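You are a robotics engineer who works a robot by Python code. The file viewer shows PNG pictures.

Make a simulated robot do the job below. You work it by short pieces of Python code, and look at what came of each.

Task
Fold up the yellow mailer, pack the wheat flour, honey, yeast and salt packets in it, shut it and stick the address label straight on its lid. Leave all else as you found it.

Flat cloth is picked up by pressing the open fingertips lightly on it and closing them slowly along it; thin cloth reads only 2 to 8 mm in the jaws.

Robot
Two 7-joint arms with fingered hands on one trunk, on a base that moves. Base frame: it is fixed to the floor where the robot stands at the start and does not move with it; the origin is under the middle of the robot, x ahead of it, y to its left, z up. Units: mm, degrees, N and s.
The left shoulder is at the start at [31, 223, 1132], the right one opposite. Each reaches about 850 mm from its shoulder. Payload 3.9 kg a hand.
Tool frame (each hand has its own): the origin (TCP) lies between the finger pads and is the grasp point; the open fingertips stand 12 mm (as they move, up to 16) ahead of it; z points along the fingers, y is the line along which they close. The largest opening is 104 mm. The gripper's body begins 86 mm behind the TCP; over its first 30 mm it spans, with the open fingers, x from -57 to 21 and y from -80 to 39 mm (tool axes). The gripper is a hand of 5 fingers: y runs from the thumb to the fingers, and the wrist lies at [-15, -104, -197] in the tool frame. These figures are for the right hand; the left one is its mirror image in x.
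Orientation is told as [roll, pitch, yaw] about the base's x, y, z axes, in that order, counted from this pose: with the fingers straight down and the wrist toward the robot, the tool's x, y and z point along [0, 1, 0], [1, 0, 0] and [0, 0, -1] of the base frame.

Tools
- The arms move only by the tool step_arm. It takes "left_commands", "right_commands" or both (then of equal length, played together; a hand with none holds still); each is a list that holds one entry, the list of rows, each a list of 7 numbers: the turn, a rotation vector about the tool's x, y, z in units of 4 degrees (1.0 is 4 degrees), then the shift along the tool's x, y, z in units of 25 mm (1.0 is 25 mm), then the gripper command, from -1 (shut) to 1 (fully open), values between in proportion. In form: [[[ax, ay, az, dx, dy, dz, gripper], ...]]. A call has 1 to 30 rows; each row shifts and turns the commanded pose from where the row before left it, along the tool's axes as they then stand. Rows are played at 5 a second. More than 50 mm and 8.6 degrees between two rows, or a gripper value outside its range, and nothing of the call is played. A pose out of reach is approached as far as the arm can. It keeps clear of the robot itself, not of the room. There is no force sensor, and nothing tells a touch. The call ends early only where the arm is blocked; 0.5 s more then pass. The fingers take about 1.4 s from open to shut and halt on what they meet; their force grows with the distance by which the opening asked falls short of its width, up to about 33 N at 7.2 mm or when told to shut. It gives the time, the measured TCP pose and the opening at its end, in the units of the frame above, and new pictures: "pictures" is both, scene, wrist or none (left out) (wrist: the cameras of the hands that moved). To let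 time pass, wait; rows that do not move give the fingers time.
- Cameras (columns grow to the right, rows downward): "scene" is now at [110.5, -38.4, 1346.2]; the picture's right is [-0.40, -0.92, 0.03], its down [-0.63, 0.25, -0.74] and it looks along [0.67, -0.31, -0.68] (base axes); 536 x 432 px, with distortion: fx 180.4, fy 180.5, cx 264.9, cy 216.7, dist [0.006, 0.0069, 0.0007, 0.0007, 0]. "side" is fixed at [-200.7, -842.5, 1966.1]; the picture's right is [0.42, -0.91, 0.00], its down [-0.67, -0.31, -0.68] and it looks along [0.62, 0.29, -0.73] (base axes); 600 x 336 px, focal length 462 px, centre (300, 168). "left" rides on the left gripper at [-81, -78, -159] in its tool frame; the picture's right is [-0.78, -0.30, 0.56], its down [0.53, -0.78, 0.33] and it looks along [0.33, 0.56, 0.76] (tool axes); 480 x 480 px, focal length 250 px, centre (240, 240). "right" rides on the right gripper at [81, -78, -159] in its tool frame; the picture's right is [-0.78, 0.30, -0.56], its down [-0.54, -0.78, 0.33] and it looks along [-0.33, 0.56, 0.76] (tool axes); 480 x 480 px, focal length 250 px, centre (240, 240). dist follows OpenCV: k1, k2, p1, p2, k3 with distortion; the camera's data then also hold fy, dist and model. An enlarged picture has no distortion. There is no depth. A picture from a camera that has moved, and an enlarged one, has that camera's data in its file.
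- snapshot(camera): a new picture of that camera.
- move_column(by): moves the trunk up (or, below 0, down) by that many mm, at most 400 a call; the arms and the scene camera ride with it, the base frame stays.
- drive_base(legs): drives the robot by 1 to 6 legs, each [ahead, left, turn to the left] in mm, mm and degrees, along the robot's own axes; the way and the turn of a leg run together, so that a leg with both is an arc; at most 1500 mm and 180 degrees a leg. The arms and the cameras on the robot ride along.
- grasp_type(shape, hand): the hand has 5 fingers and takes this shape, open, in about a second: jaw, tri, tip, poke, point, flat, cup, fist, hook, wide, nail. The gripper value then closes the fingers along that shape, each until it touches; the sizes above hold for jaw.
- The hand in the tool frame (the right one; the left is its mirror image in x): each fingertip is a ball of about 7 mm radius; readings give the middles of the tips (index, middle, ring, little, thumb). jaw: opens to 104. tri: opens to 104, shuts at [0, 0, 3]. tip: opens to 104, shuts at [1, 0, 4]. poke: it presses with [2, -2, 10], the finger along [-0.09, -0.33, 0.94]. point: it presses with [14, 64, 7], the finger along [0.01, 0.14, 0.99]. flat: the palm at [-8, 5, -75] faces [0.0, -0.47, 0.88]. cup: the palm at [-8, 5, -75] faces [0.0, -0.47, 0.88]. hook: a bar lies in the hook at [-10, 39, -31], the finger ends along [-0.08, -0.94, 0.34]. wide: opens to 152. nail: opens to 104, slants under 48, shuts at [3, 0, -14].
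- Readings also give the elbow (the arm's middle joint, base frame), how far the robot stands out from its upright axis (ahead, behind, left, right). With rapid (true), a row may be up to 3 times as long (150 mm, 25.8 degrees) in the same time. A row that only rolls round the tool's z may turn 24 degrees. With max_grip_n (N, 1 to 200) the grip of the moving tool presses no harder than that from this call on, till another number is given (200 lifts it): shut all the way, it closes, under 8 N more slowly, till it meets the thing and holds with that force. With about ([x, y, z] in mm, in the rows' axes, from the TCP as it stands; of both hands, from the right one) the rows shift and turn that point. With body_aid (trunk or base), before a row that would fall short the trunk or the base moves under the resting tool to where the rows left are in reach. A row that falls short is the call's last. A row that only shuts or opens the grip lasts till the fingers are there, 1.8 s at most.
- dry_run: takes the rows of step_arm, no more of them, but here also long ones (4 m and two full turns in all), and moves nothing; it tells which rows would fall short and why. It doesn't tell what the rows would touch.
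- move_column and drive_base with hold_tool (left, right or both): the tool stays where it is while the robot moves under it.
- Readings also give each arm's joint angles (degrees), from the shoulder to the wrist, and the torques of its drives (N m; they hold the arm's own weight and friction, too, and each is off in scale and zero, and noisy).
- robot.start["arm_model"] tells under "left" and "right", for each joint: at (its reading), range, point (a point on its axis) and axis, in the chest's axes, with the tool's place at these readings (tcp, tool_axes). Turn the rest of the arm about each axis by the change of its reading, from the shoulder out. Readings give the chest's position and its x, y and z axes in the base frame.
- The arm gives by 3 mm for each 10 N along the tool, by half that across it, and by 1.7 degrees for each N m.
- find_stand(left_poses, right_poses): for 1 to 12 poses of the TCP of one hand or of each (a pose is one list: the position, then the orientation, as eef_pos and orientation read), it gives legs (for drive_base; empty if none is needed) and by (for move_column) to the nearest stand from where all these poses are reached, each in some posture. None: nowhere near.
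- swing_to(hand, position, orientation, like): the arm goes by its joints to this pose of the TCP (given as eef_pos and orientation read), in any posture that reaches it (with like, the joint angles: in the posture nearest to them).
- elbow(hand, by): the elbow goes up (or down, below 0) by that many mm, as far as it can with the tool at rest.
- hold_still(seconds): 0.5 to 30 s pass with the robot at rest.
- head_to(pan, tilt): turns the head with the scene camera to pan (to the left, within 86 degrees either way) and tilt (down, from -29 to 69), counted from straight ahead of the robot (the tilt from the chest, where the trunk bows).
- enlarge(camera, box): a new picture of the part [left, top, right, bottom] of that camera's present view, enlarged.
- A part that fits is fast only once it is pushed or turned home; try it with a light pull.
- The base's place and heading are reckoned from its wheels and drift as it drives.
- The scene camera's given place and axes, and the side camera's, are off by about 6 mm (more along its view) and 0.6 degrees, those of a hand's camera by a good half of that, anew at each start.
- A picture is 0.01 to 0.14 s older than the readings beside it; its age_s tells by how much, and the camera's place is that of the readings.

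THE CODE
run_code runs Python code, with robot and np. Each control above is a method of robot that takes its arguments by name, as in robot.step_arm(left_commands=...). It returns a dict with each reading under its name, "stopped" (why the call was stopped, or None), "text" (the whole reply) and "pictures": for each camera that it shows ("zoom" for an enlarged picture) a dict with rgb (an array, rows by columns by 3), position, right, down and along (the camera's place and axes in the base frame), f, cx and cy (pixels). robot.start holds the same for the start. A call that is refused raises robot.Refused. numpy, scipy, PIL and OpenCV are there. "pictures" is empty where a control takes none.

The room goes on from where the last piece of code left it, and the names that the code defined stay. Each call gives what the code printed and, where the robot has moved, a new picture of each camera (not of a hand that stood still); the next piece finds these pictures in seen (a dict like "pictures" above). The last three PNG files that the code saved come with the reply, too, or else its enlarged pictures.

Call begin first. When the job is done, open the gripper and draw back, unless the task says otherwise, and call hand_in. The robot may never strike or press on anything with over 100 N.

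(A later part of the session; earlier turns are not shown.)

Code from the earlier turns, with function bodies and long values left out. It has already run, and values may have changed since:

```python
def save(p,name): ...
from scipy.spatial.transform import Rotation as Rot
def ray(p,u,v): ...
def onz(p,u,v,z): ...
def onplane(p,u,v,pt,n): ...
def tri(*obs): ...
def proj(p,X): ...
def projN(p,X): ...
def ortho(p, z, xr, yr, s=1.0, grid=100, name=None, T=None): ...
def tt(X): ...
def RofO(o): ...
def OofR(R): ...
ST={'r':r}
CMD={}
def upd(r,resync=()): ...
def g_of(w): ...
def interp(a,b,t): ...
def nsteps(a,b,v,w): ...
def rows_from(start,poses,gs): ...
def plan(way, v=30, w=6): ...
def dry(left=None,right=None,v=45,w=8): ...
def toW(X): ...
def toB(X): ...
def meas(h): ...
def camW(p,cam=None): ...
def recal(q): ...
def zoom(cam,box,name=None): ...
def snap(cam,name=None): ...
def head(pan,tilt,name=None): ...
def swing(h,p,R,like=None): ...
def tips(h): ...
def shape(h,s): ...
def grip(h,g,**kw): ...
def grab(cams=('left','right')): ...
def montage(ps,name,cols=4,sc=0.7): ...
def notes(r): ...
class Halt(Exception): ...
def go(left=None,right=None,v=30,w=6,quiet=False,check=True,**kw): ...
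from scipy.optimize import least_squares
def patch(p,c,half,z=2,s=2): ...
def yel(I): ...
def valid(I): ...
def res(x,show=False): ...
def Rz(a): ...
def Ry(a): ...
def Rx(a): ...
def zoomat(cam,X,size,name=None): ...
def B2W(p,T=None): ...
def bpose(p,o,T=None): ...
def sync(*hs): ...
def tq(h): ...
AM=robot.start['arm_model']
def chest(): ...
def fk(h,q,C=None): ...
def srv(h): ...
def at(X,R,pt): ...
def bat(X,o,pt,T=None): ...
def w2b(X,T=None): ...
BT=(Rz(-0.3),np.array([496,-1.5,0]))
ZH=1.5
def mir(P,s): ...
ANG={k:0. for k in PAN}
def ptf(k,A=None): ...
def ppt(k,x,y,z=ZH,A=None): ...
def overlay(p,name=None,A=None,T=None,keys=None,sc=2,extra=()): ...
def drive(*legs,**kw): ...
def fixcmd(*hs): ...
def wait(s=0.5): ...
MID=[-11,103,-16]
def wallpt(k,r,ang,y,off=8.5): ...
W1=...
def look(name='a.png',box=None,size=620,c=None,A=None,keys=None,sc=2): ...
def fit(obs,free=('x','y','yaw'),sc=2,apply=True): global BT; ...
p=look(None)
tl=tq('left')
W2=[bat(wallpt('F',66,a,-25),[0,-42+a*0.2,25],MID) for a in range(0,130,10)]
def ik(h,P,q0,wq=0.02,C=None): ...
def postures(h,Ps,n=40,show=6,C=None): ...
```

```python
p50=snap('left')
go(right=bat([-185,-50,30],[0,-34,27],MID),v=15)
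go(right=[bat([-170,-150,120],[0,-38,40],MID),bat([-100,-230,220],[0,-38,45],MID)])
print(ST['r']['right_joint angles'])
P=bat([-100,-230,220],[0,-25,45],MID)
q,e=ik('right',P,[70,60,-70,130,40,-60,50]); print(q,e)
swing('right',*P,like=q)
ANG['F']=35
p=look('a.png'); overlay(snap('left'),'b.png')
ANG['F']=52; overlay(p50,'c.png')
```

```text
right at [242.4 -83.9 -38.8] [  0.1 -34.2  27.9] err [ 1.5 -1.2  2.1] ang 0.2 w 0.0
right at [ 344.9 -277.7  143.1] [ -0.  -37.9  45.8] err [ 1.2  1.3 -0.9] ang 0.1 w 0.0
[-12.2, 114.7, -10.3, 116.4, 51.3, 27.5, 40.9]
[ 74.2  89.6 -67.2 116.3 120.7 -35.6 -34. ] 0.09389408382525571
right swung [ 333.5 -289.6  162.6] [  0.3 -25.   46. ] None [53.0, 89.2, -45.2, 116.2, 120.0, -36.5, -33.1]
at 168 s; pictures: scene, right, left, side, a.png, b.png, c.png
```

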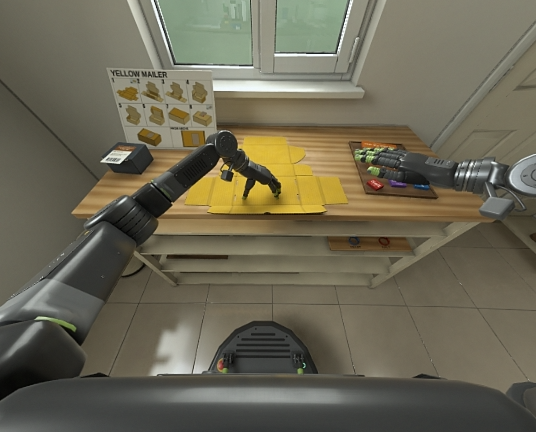

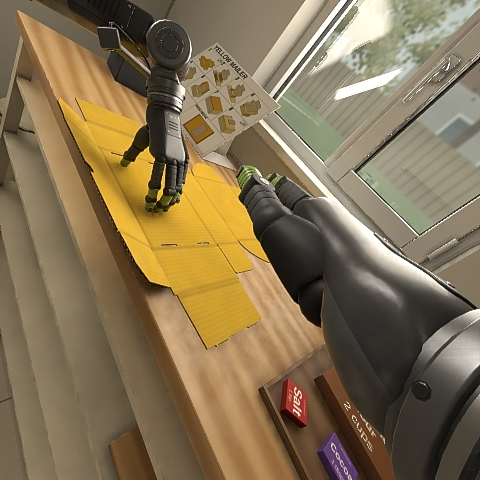

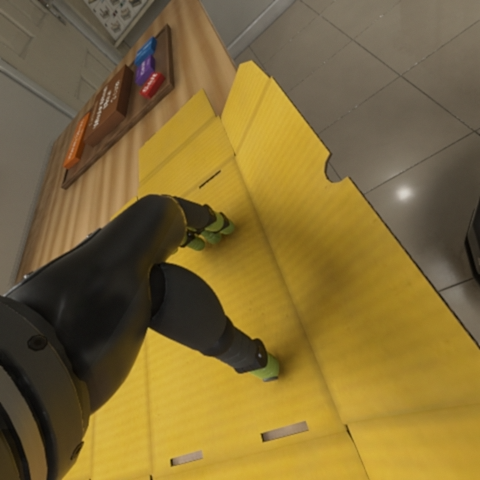

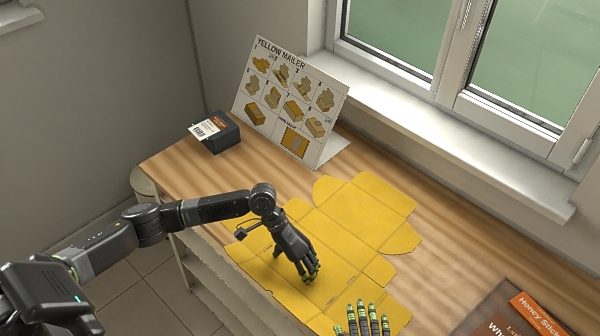

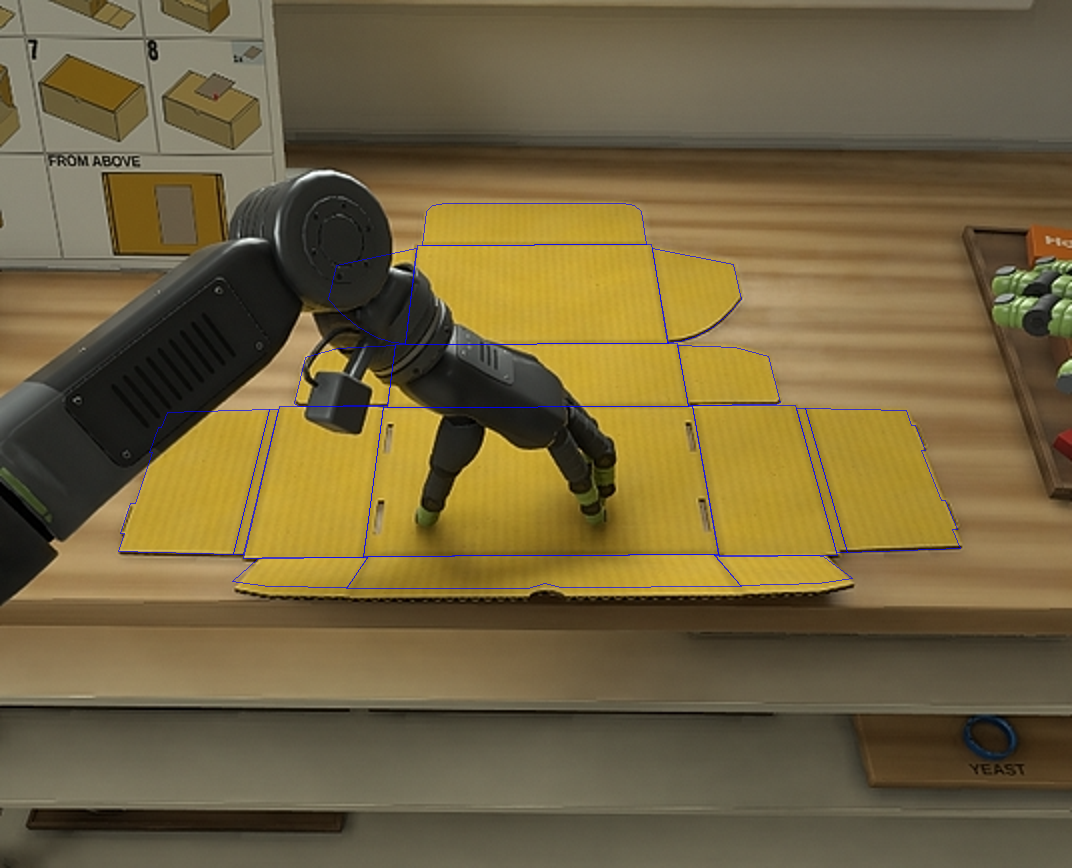

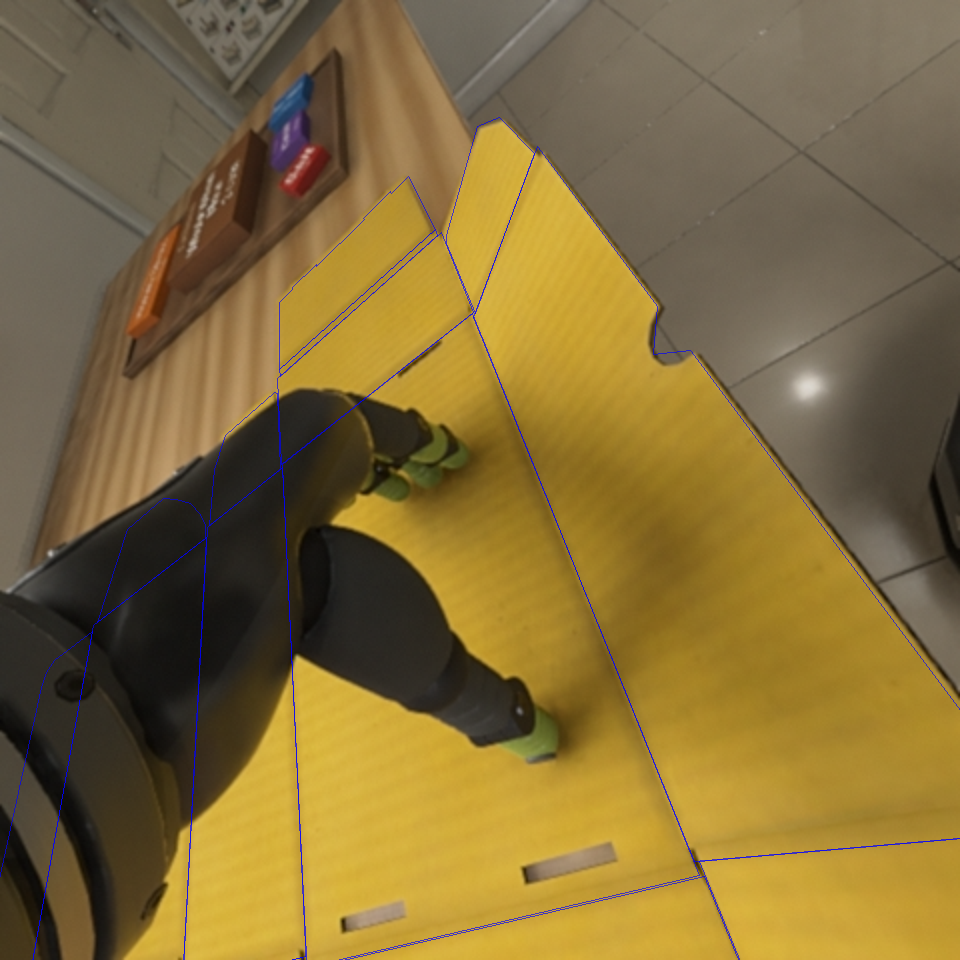

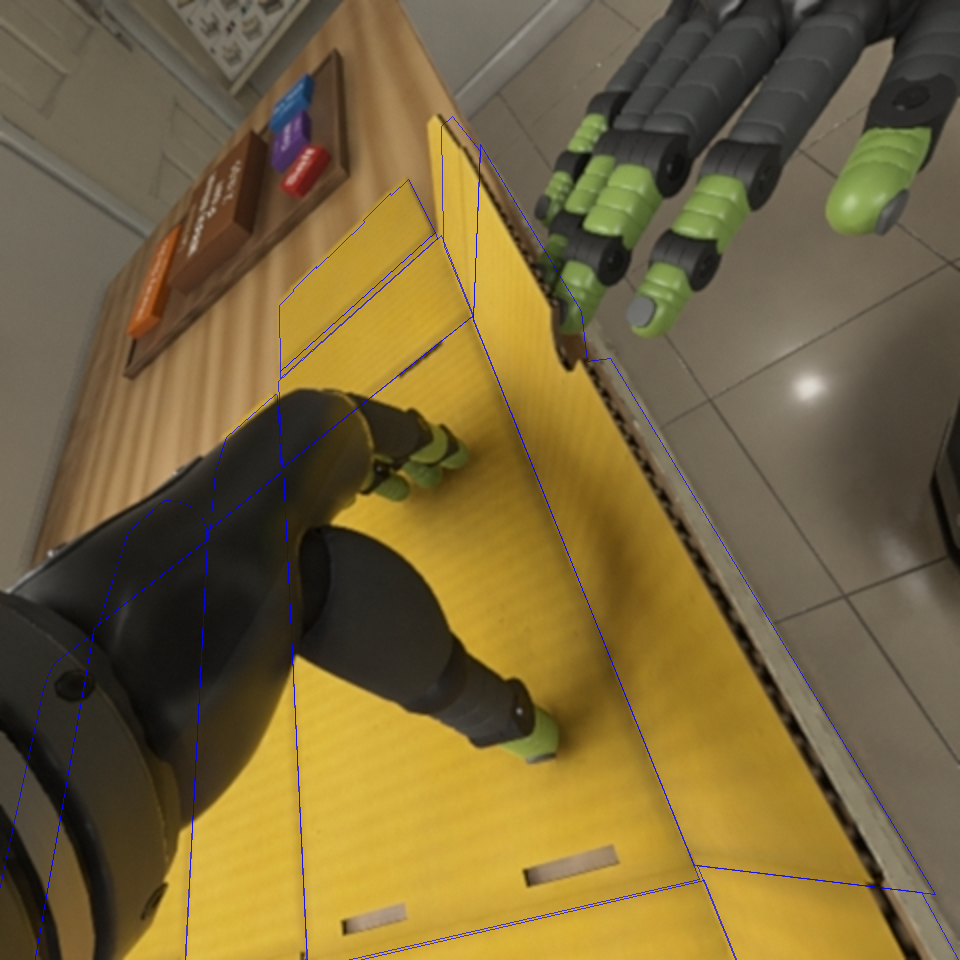

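```python
def FP(a,y=-25,r=66): return bat(wallpt('F',r,a,y),[0,-34+a*0.15,28],MID)
W1=[bat([-170,-130,130],[0,-28,42],MID),bat([-180,-50,25],[0,-29,30],MID)]
d=dry(right=W1+[FP(a) for a in range(25,130,10)])
assert d['text'].startswith('every')
go(right=W1); print(ST['r']['right_joint angles'])
go(right=FP(25),v=15)
go(right=[FP(a) for a in range(35,81,5)],v=8)
pa=snap('left'); wait(15); pb=snap('left')
go(right=[FP(a) for a in range(75,39,-5)],v=8)
pc=snap('left')
ANG['F']=85; a=overlay(pb,sc=1.5,keys=['F','FR','base']); ANG['F']=60; b=overlay(pc,sc=1.5,keys=['F','FR','base']); montage([a,b],'a.png',sc=1)
```

```text
every row is in reach
right fingertips at the last pose, as now bent (base frame): [[365.0, -582.0, 918.0], [378.0, -603.0, 914.0], [373.0, -626.0, 917.0], [352.0, -652.0, 922.0], [315.0, -561.0, 928.0]]
right at [241.7 -89.2 -39.2] [  0.2 -28.9  31.1] err [-0.5  0.2 -0.3] ang 0.4 w 0.0
[18.1, 55.3, -59.7, 138.3, -15.5, -46.2, 61.3]
right at [280.1 -58.9 -43.6] [ -0.  -29.9  28.8] err [0.5 1.7 0.4] ang 0.4 w 0.0
right at [316.1 -63.   11.9] [ -0.1 -22.   29.1] err [0.4 1.  0.3] ang 0.2 w 0.0
right at [284.5 -61.9 -24.2] [  0.1 -28.   28.9] err [-0.4 -0.2  0.9] ang 0.1 w 0.0
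at 191 s; pictures: scene, right, side, a.png
```

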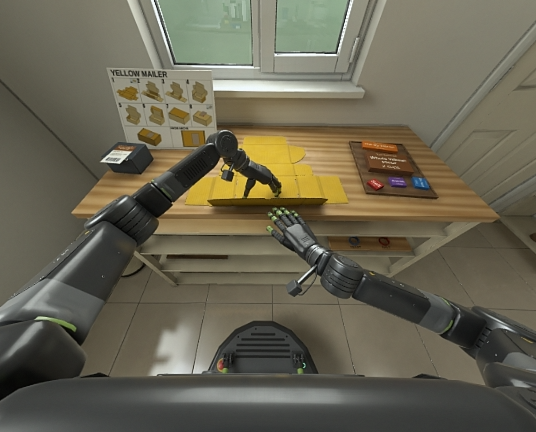

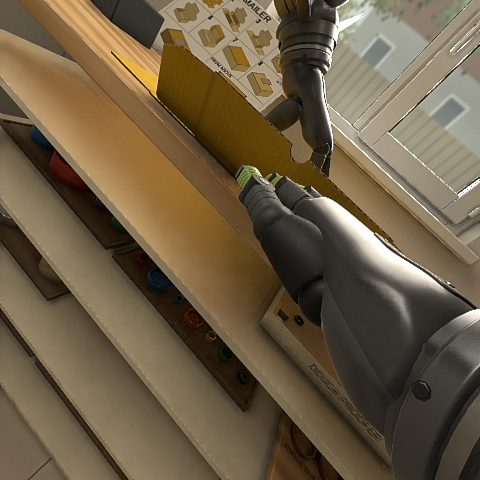

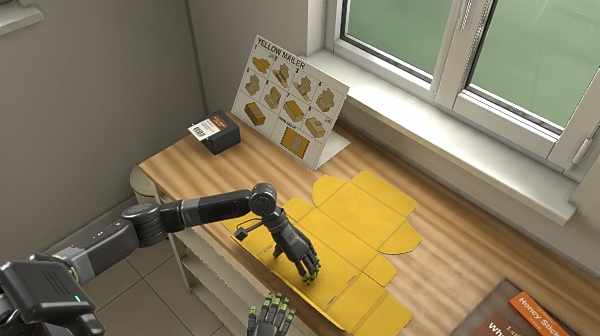

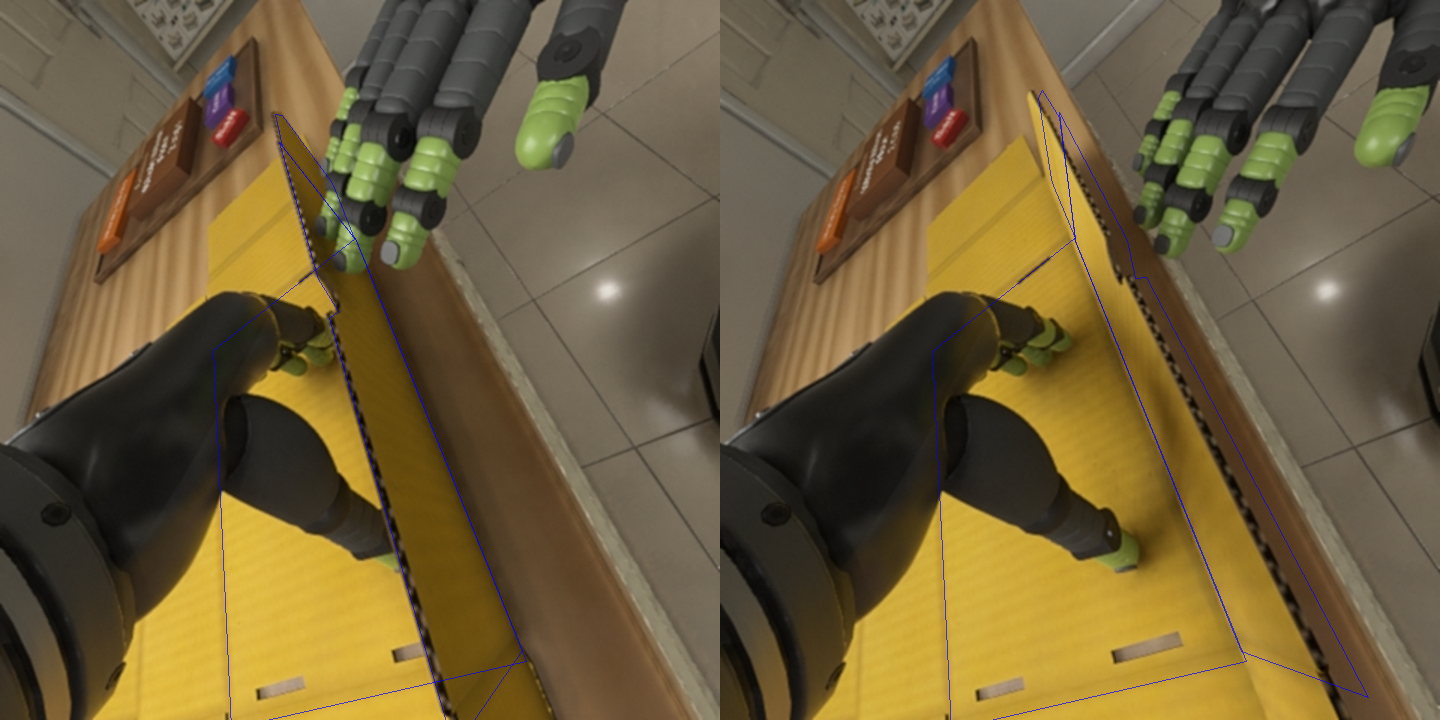

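```python
fit([(pc,'F',(-162.5,10),(1128-720,280)),(pc,'F',(-162.5,-10),(1110-720,243))],('F',),sc=1.5)
go(left=[bpose([-48,20,35],[0,0,-88]),bpose([-5,20,35],[0,0,-85]),bpose([-5,20,17],[0,0,-85])],v=15); fixcmd('left'); tl=tq('left')
go(left=bpose([-5,20,8.5],[0,0,-85]),v=5); print(tq('left')-tl)
go(right=[FP(a) for a in range(50,106,5)],v=8)
wait(5); pb=snap('left'); pb2=look(None)
go(right=[FP(a) for a in range(100,69,-10)],v=8)
pc=snap('left')
ANG['F']=110; a=overlay(pb,sc=1.5,keys=['F','FR','base']); overlay(pb2,'c.png'); ANG['F']=90; b=overlay(pc,sc=1.5,keys=['F','FR','base']); montage([a,b],'a.png',sc=1)
p=look('b.png')
```

```text
{'F': 64.3} res [0.9 1. ]
left at [492.3  16.4  14.6] [  0.3  -0.2 -84.1] err [-0.3  0.5 -2.4] ang 0.4 w 101.3
left at [492.9  15.6  13. ] [  0.5  -0.8 -84.2] err [ 0.3 -0.2  4.5] ang 0.9 w 100.8
[-3.7  0.5 -1.3 -0.7 -0.5 -0.3  0. ]
right at [341.7 -65.3  20. ] [  0.  -18.4  29. ] err [ 0.2 -0.1 -0. ] ang 0.2 w 0.0
right at [306.9 -64.4   5.6] [  0.3 -23.4  28.6] err [ 0.7 -0.9  0.7] ang 0.3 w 0.0
at 207 s; pictures: scene, right, left, side, c.png, a.png, b.png
```

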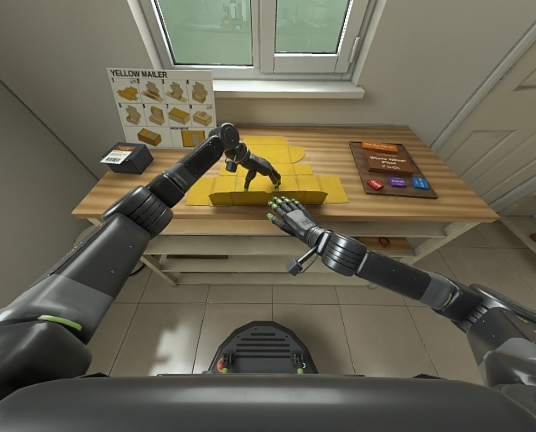

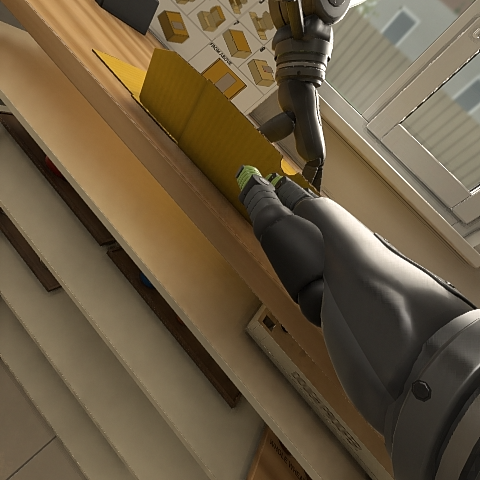

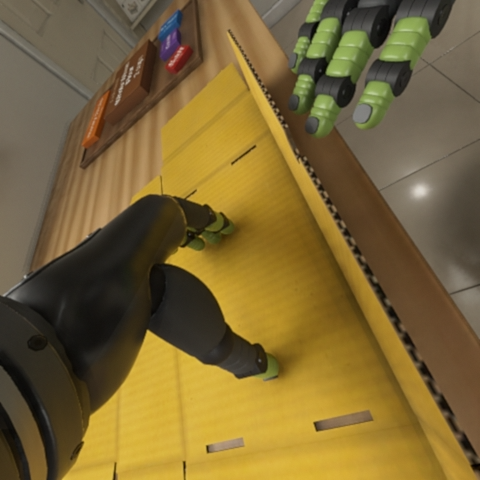

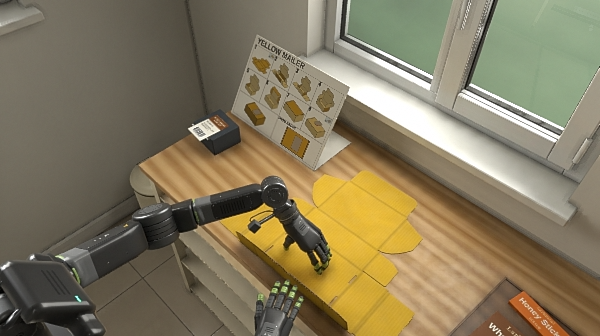

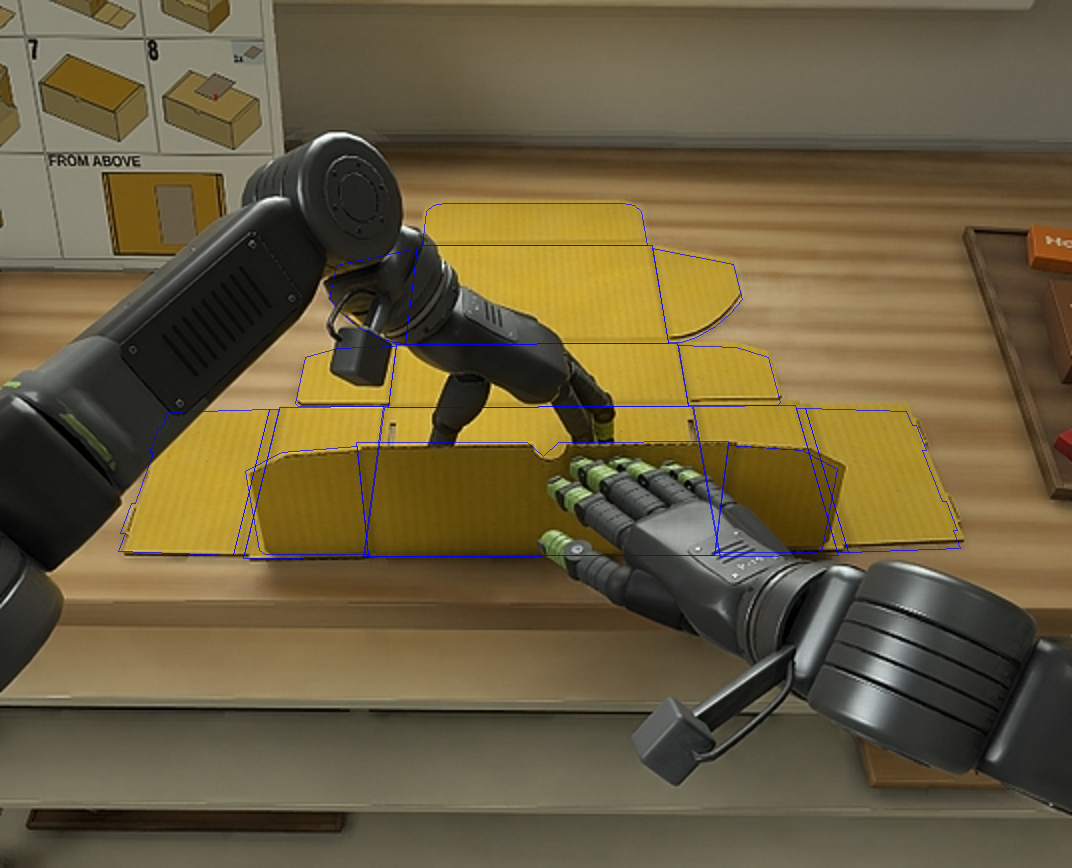

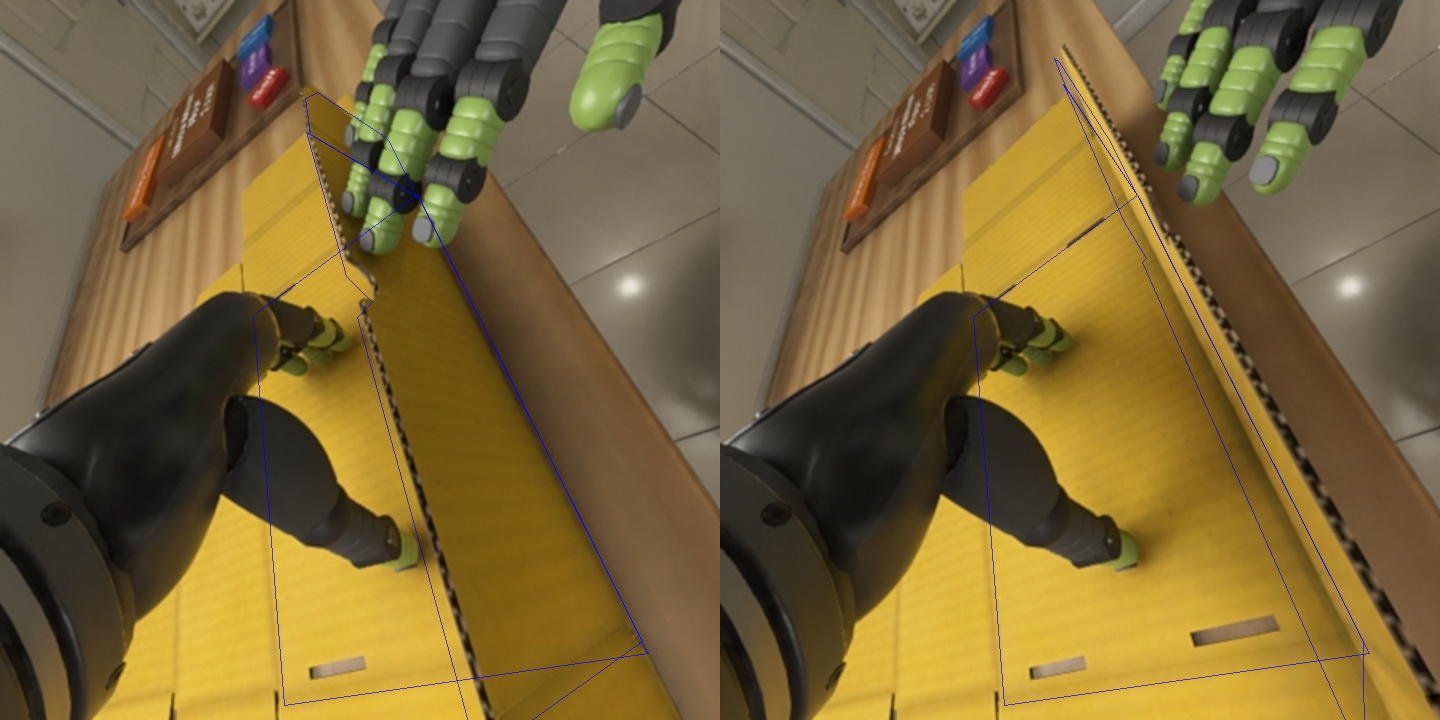

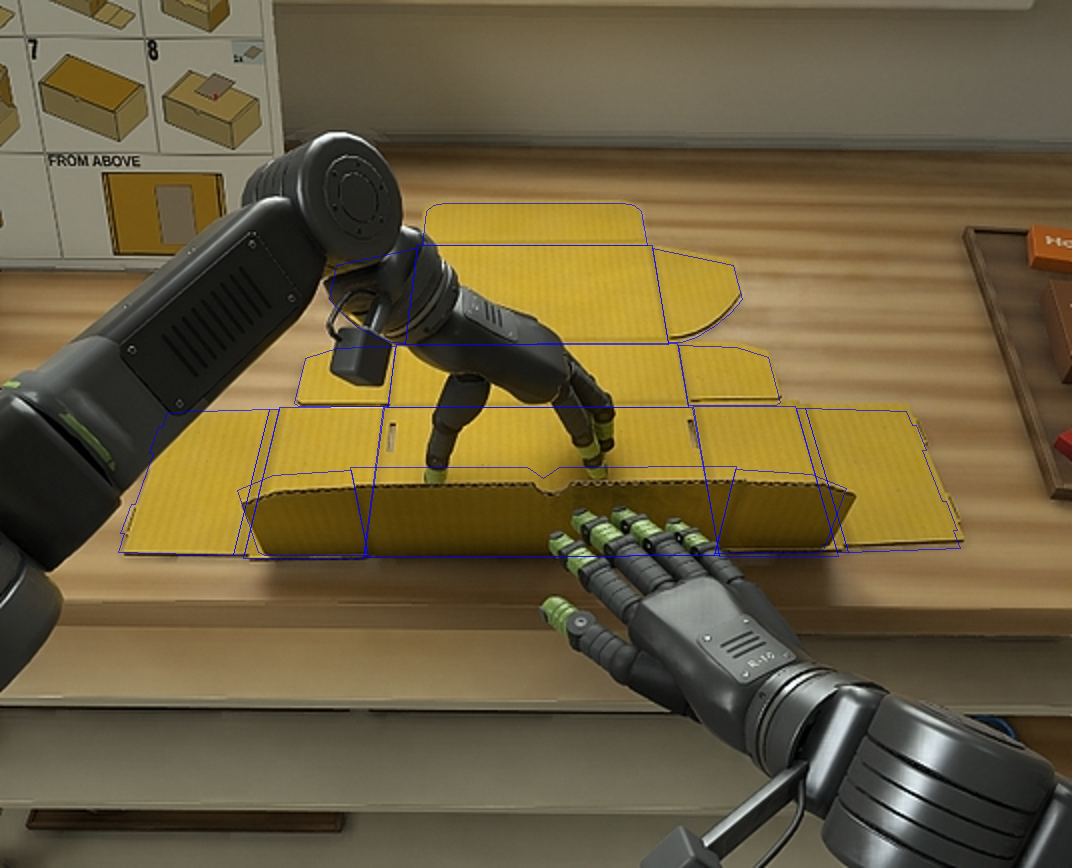

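```python
fit([(p,'IL',(-73.5,293.5),(122,553)),(p,'IR',(-73.5,-293.5),(964,542)),(p,'BR',(81,-191),(779,398)),(p,'BL',(81,191),(298,404)),(p,'F',(-162.5,120),(356,486)),(p,'F',(-162.5,-120),(742,482)),(pc,'F',(-162.5,10),((1195-720)/1.5*2,272/1.5*2))],('x','y','yaw','F'))
go(right=[FP(a,r=68) for a in (75,85,95,100,105,110,113)],v=8)
wait(8); pb=snap('left')
go(right=[FP(a) for a in range(105,69,-10)],v=8)
pc=snap('left')
ANG['F']=116; a=overlay(pb,sc=1.5,keys=['F','FR','base']); ANG['F']=90; b=overlay(pc,sc=1.5,keys=['F','FR','base']); montage([a,b],'a.png',sc=1)
p=look('b.png')
```

```text
{'x': 502.1, 'y': -4.8, 'yaw': 1.3, 'F': 78.3} res [ 2.2  2.9  3.3  1.2  3.1  0.7 10.9]
right at [355.2 -67.4  22.2] [  0.1 -17.4  29.3] err [-0.  -0.   0.3] ang 0.4 w 0.0
right at [317.6 -66.6  14.4] [ -0.6 -24.5  29.4] err [ 2.  -0.7  5.9] ang 1.8 w 0.0
at 223 s; pictures: scene, right, side, a.png, b.png
```

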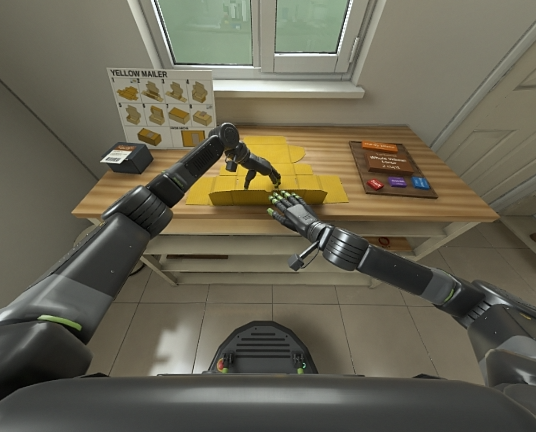

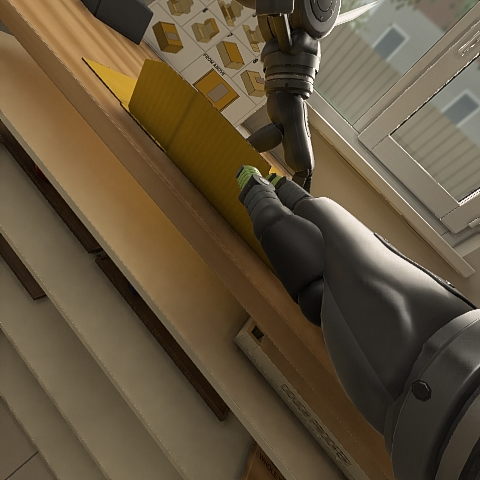

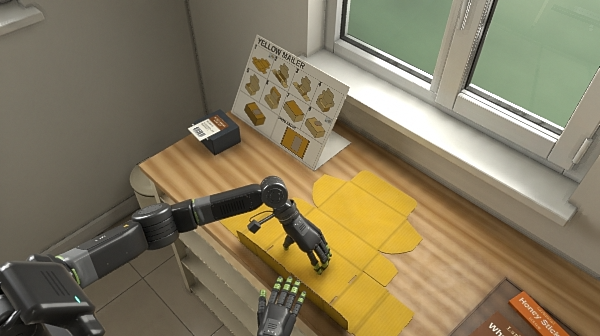

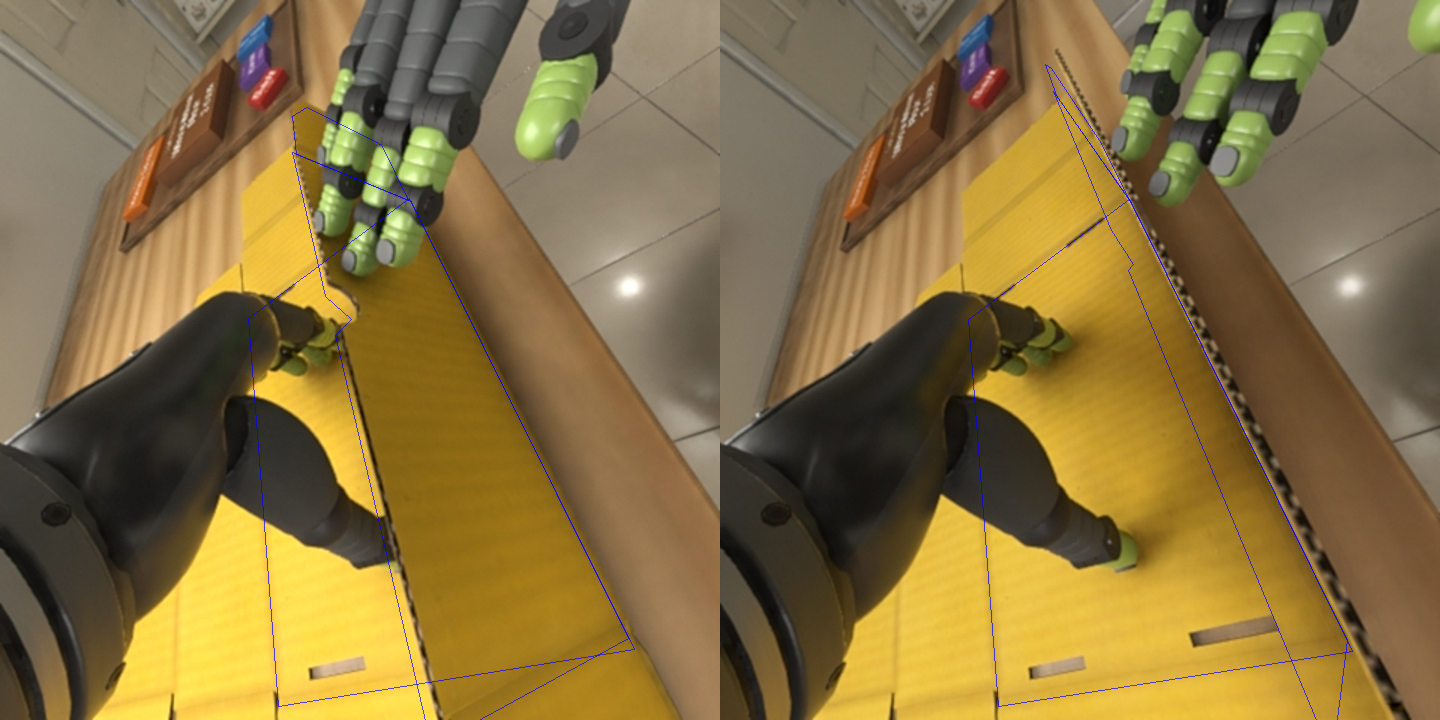

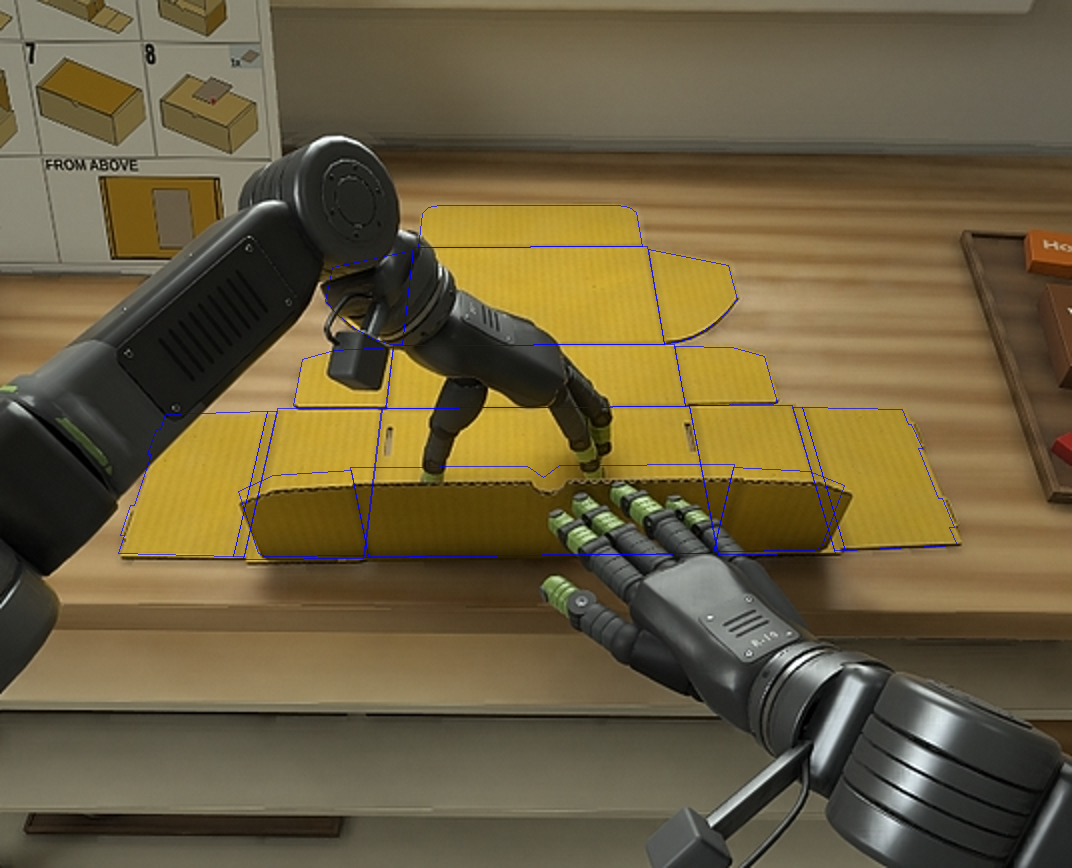

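```python
print(ST['r']['text'])
z0=zoom('left',[220,60,460,300]); wait(10); z1=zoom('left',[220,60,460,300])
print(meas('right')[0]-CMD['right'][0],ST['r']['right_fingertips'])
montage([z0,z1],'a.png',sc=1.4)
```

```text
time: 221.7
left_eef_pos: [431.0, -578.1, 863.5]
left_orientation: [0.6, -1.0, -103.4]
left_width: 94.0
left_shape: jaw
left_fingertips: [[-5.4, 59.1, 2.6], [11.4, 59.1, 3.8], [27.6, 60.3, -0.1], [43.4, 58.1, -19.1], [-0.1, -58.8, 1.0]]
left_joint angles: [74.9, 9.6, -58.3, 48.6, 87.4, -73.4, -55.5]
left_joint torques: [15.27, -1.68, 0.77, 3.59, -0.31, -0.47, 0.08]
left_elbow: [265.4, -248.5, 1032.4]
right_eef_pos: [239.0, -594.1, 864.4]
right_orientation: [-0.6, -24.5, 9.9]
right_width: 0.0
right_shape: flat
right_fingertips: [[12.0, 97.1, -25.1], [-10.9, 102.8, -15.5], [-32.9, 100.2, -27.3], [-54.7, 75.5, -36.2], [41.2, 55.8, -47.4]]
right_joint angles: [39.5, 45.7, -59.0, 133.2, 10.4, -60.1, 50.2]
right_joint torques: [5.07, 4.77, 1.77, 1.64, 0.84, -0.46, 0.22]
right_elbow: [-123.6, -863.3, 941.7]
right joints allow a turn about the tool's z of: [80.0, -290.0]
trunk travel left (down, up): [-250.0, 142.0]
robot x, y, heading: [-147.0, -386.1, -19.4]
stands out: [670.0, 395.0, 340.0, 521.0]
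chest position: [-152.4, -382.5, 1133.0]
chest axes: [[0.9407, -0.331, -0.0744], [0.332, 0.9433, 0.001], [0.0698, -0.0257, 0.9972]]
head pan, tilt: [-0.1, 47.9]
[0.8 0.1 9.3] [[12.1, 95.9, -25.1], [-10.9, 102.8, -15.5], [-32.8, 97.2, -24.1], [-54.7, 75.5, -36.2], [41.2, 55.8, -47.4]]
at 235 s; pictures: scene, side, a.png
```

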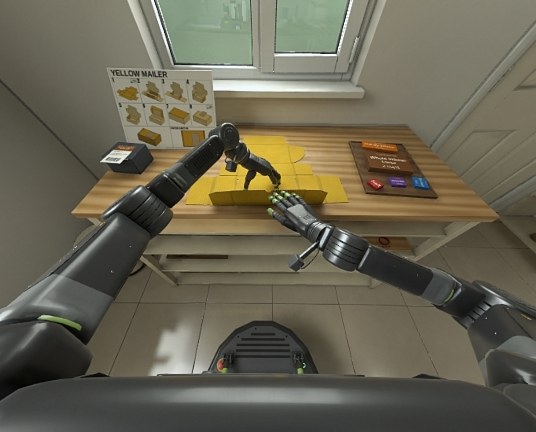

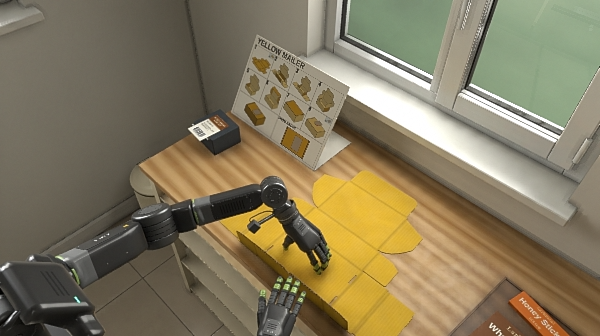

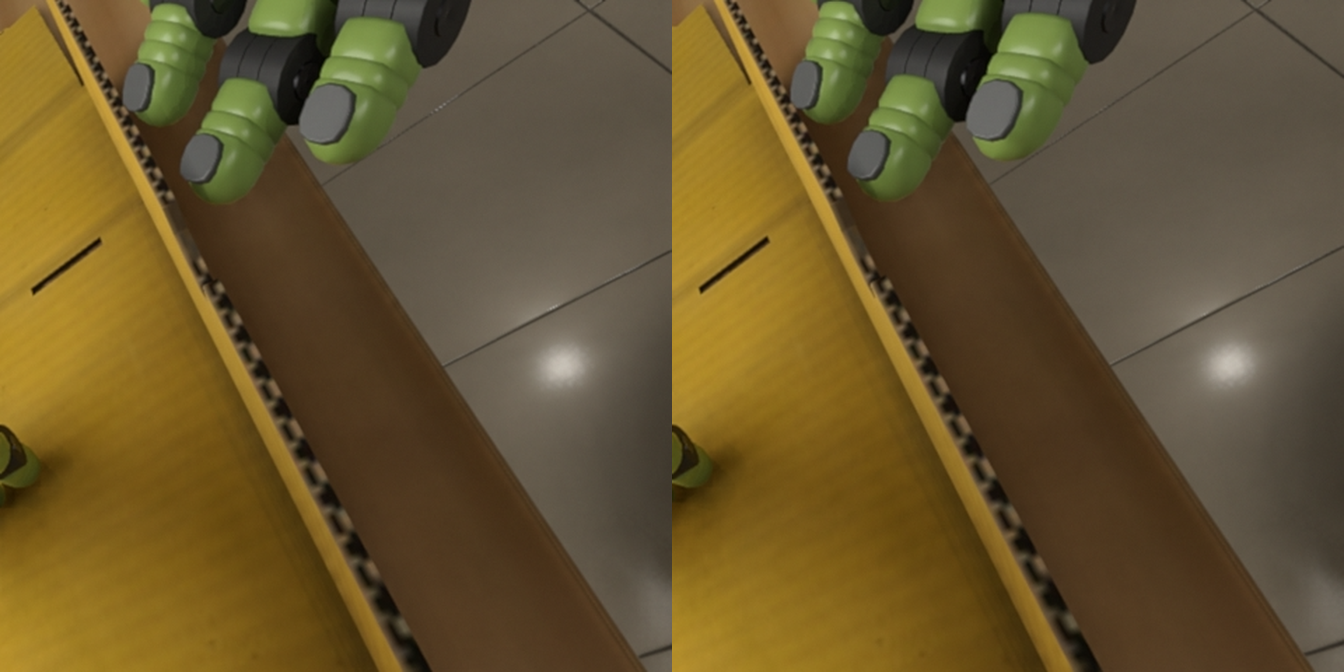

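```python
print('srv-meas',srv('right'),'CMD-meas',CMD['right'][0]-meas('right')[0]); print(ST['r']['right_joint torques'])
p_,R_,ax,pt=fk('right',ST['r']['right_joint angles']); print(p_,meas('right')[0]); print(pt)
zoom('side',[200,220,400,336],'a.png')
print(tips('right'))
go(right=(CMD['right'][0]+[-30,-15,20],CMD['right'][1]),v=10); print(ST['r']['right_joint torques'],ST['r']['right_joint angles'])
z1=zoom('left',[220,60,460,300],'b.png')
```

```text
srv-meas [  2.4   0.3 -12.5] CMD-meas [-0.8 -0.1 -9.3]
[3.68, 5.16, 0.46, 0.03, 1.49, -1.04, 0.27]
[316.2 -64.1  17.5] [316.3 -65.9  17.8]
[[ -82.9 -149.   280.8]
 [ -82.8 -218.5  280.9]
 [ -43.4 -288.8  224.6]
 [  64.  -440.9   89.3]
 [ 108.1 -353.3  101.6]
 [ 166.7 -162.6  151.6]
 [ 209.3 -139.2  126. ]]
[[376.3 -17.4  81.3]
 [396.6 -32.5  75.9]
 [399.6 -55.8  81.6]
 [388.6 -87.   83.7]
 [322.1 -14.3  83.8]]
right at [287.3 -79.8  27.9] [  0.  -22.6  29.2] err [ 1.8  1.2 -0.6] ang 0.2 w 0.0
[9.06, 3.74, 5.11, 3.99, -0.68, 0.63, 0.0] [39.2, 50.3, -58.3, 140.0, 13.2, -63.5, 51.9]
at 239 s; pictures: scene, right, side, a.png, b.png
```

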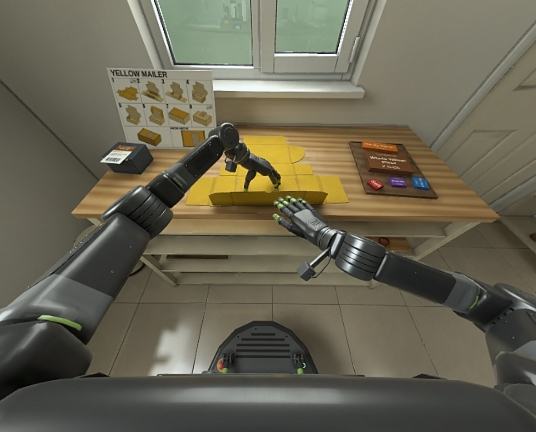

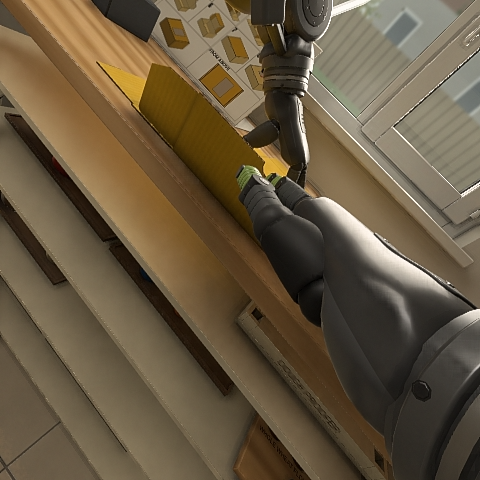

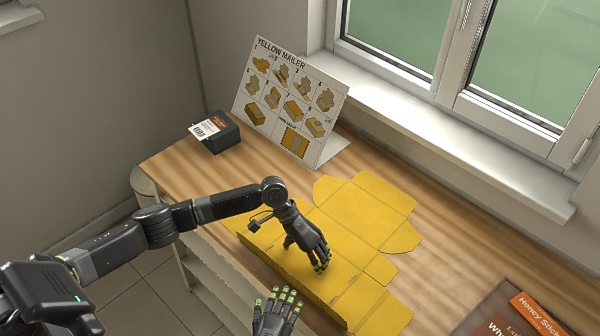

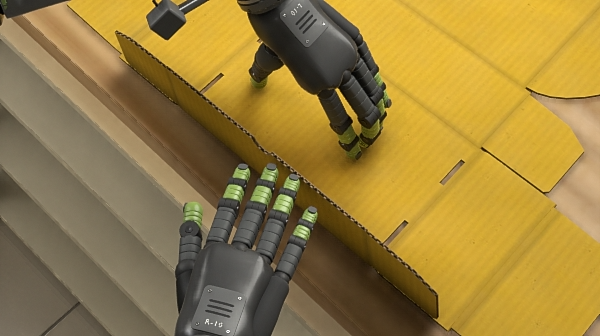

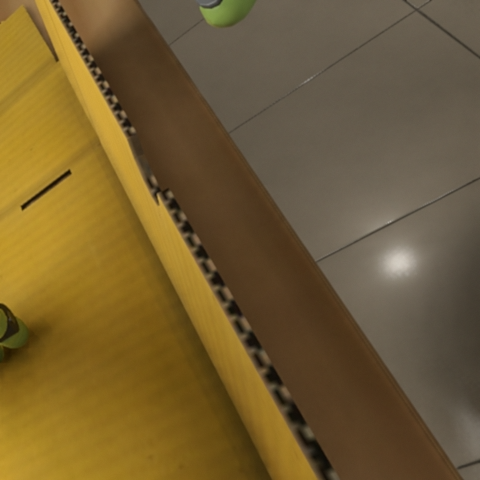

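```python
shape('right','flat'); wait(0.5); fixcmd('right'); print(ST['r']['right_fingertips'])
BT=(Rz(1.4),np.array([500.,-4.8,0]))
def FP(a,y=-25,r=58): return bat(wallpt('F',r,a,y),[0,-30+a*0.12,24],MID)
go(right=FP(65),v=15)
go(right=[FP(a) for a in (75,85,95,100,105,110,113)],v=8)
wait(3); pb=snap('left'); print(tips('right'))
go(right=(CMD['right'][0]+[-55,0,0],CMD['right'][1]),v=8)
pc=snap('left')
ANG['F']=116; a=overlay(pb,sc=2,keys=['F','FR','base']); ANG['F']=90; b=overlay(pc,sc=2,keys=['F','FR','base']); montage([a,b],'a.png',sc=1)
```

```text
right flat [[12.7, 97.0, -25.2], [-10.9, 102.8, -15.5], [-32.7, 97.6, -25.4], [-54.7, 75.5, -36.2], [41.2, 55.8, -47.4]] 0.0
[[12.7, 97.0, -25.2], [-10.9, 102.8, -15.5], [-32.7, 97.6, -25.4], [-54.7, 75.5, -36.2], [41.2, 55.8, -47.4]]
right at [303.8 -61.6  -4.6] [  0.  -22.5  25.5] err [-0.2 -0.7 -1.3] ang 0.3 w 0.0
right at [346.7 -61.1  13.5] [  0.  -16.8  25.6] err [ 0.1  0.8 -0.2] ang 0.4 w 0.0
[[416.4 -12.5  66.2]
 [436.2 -29.9  61.5]
 [436.2 -53.1  64.8]
 [424.4 -83.5  70.5]
 [362.7  -6.8  75.5]]
right at [291.9 -61.4  13.9] [  0.1 -16.6  25.4] err [0.3 0.5 0.2] ang 0.2 w 0.0
at 252 s; pictures: scene, right, side, a.png
```

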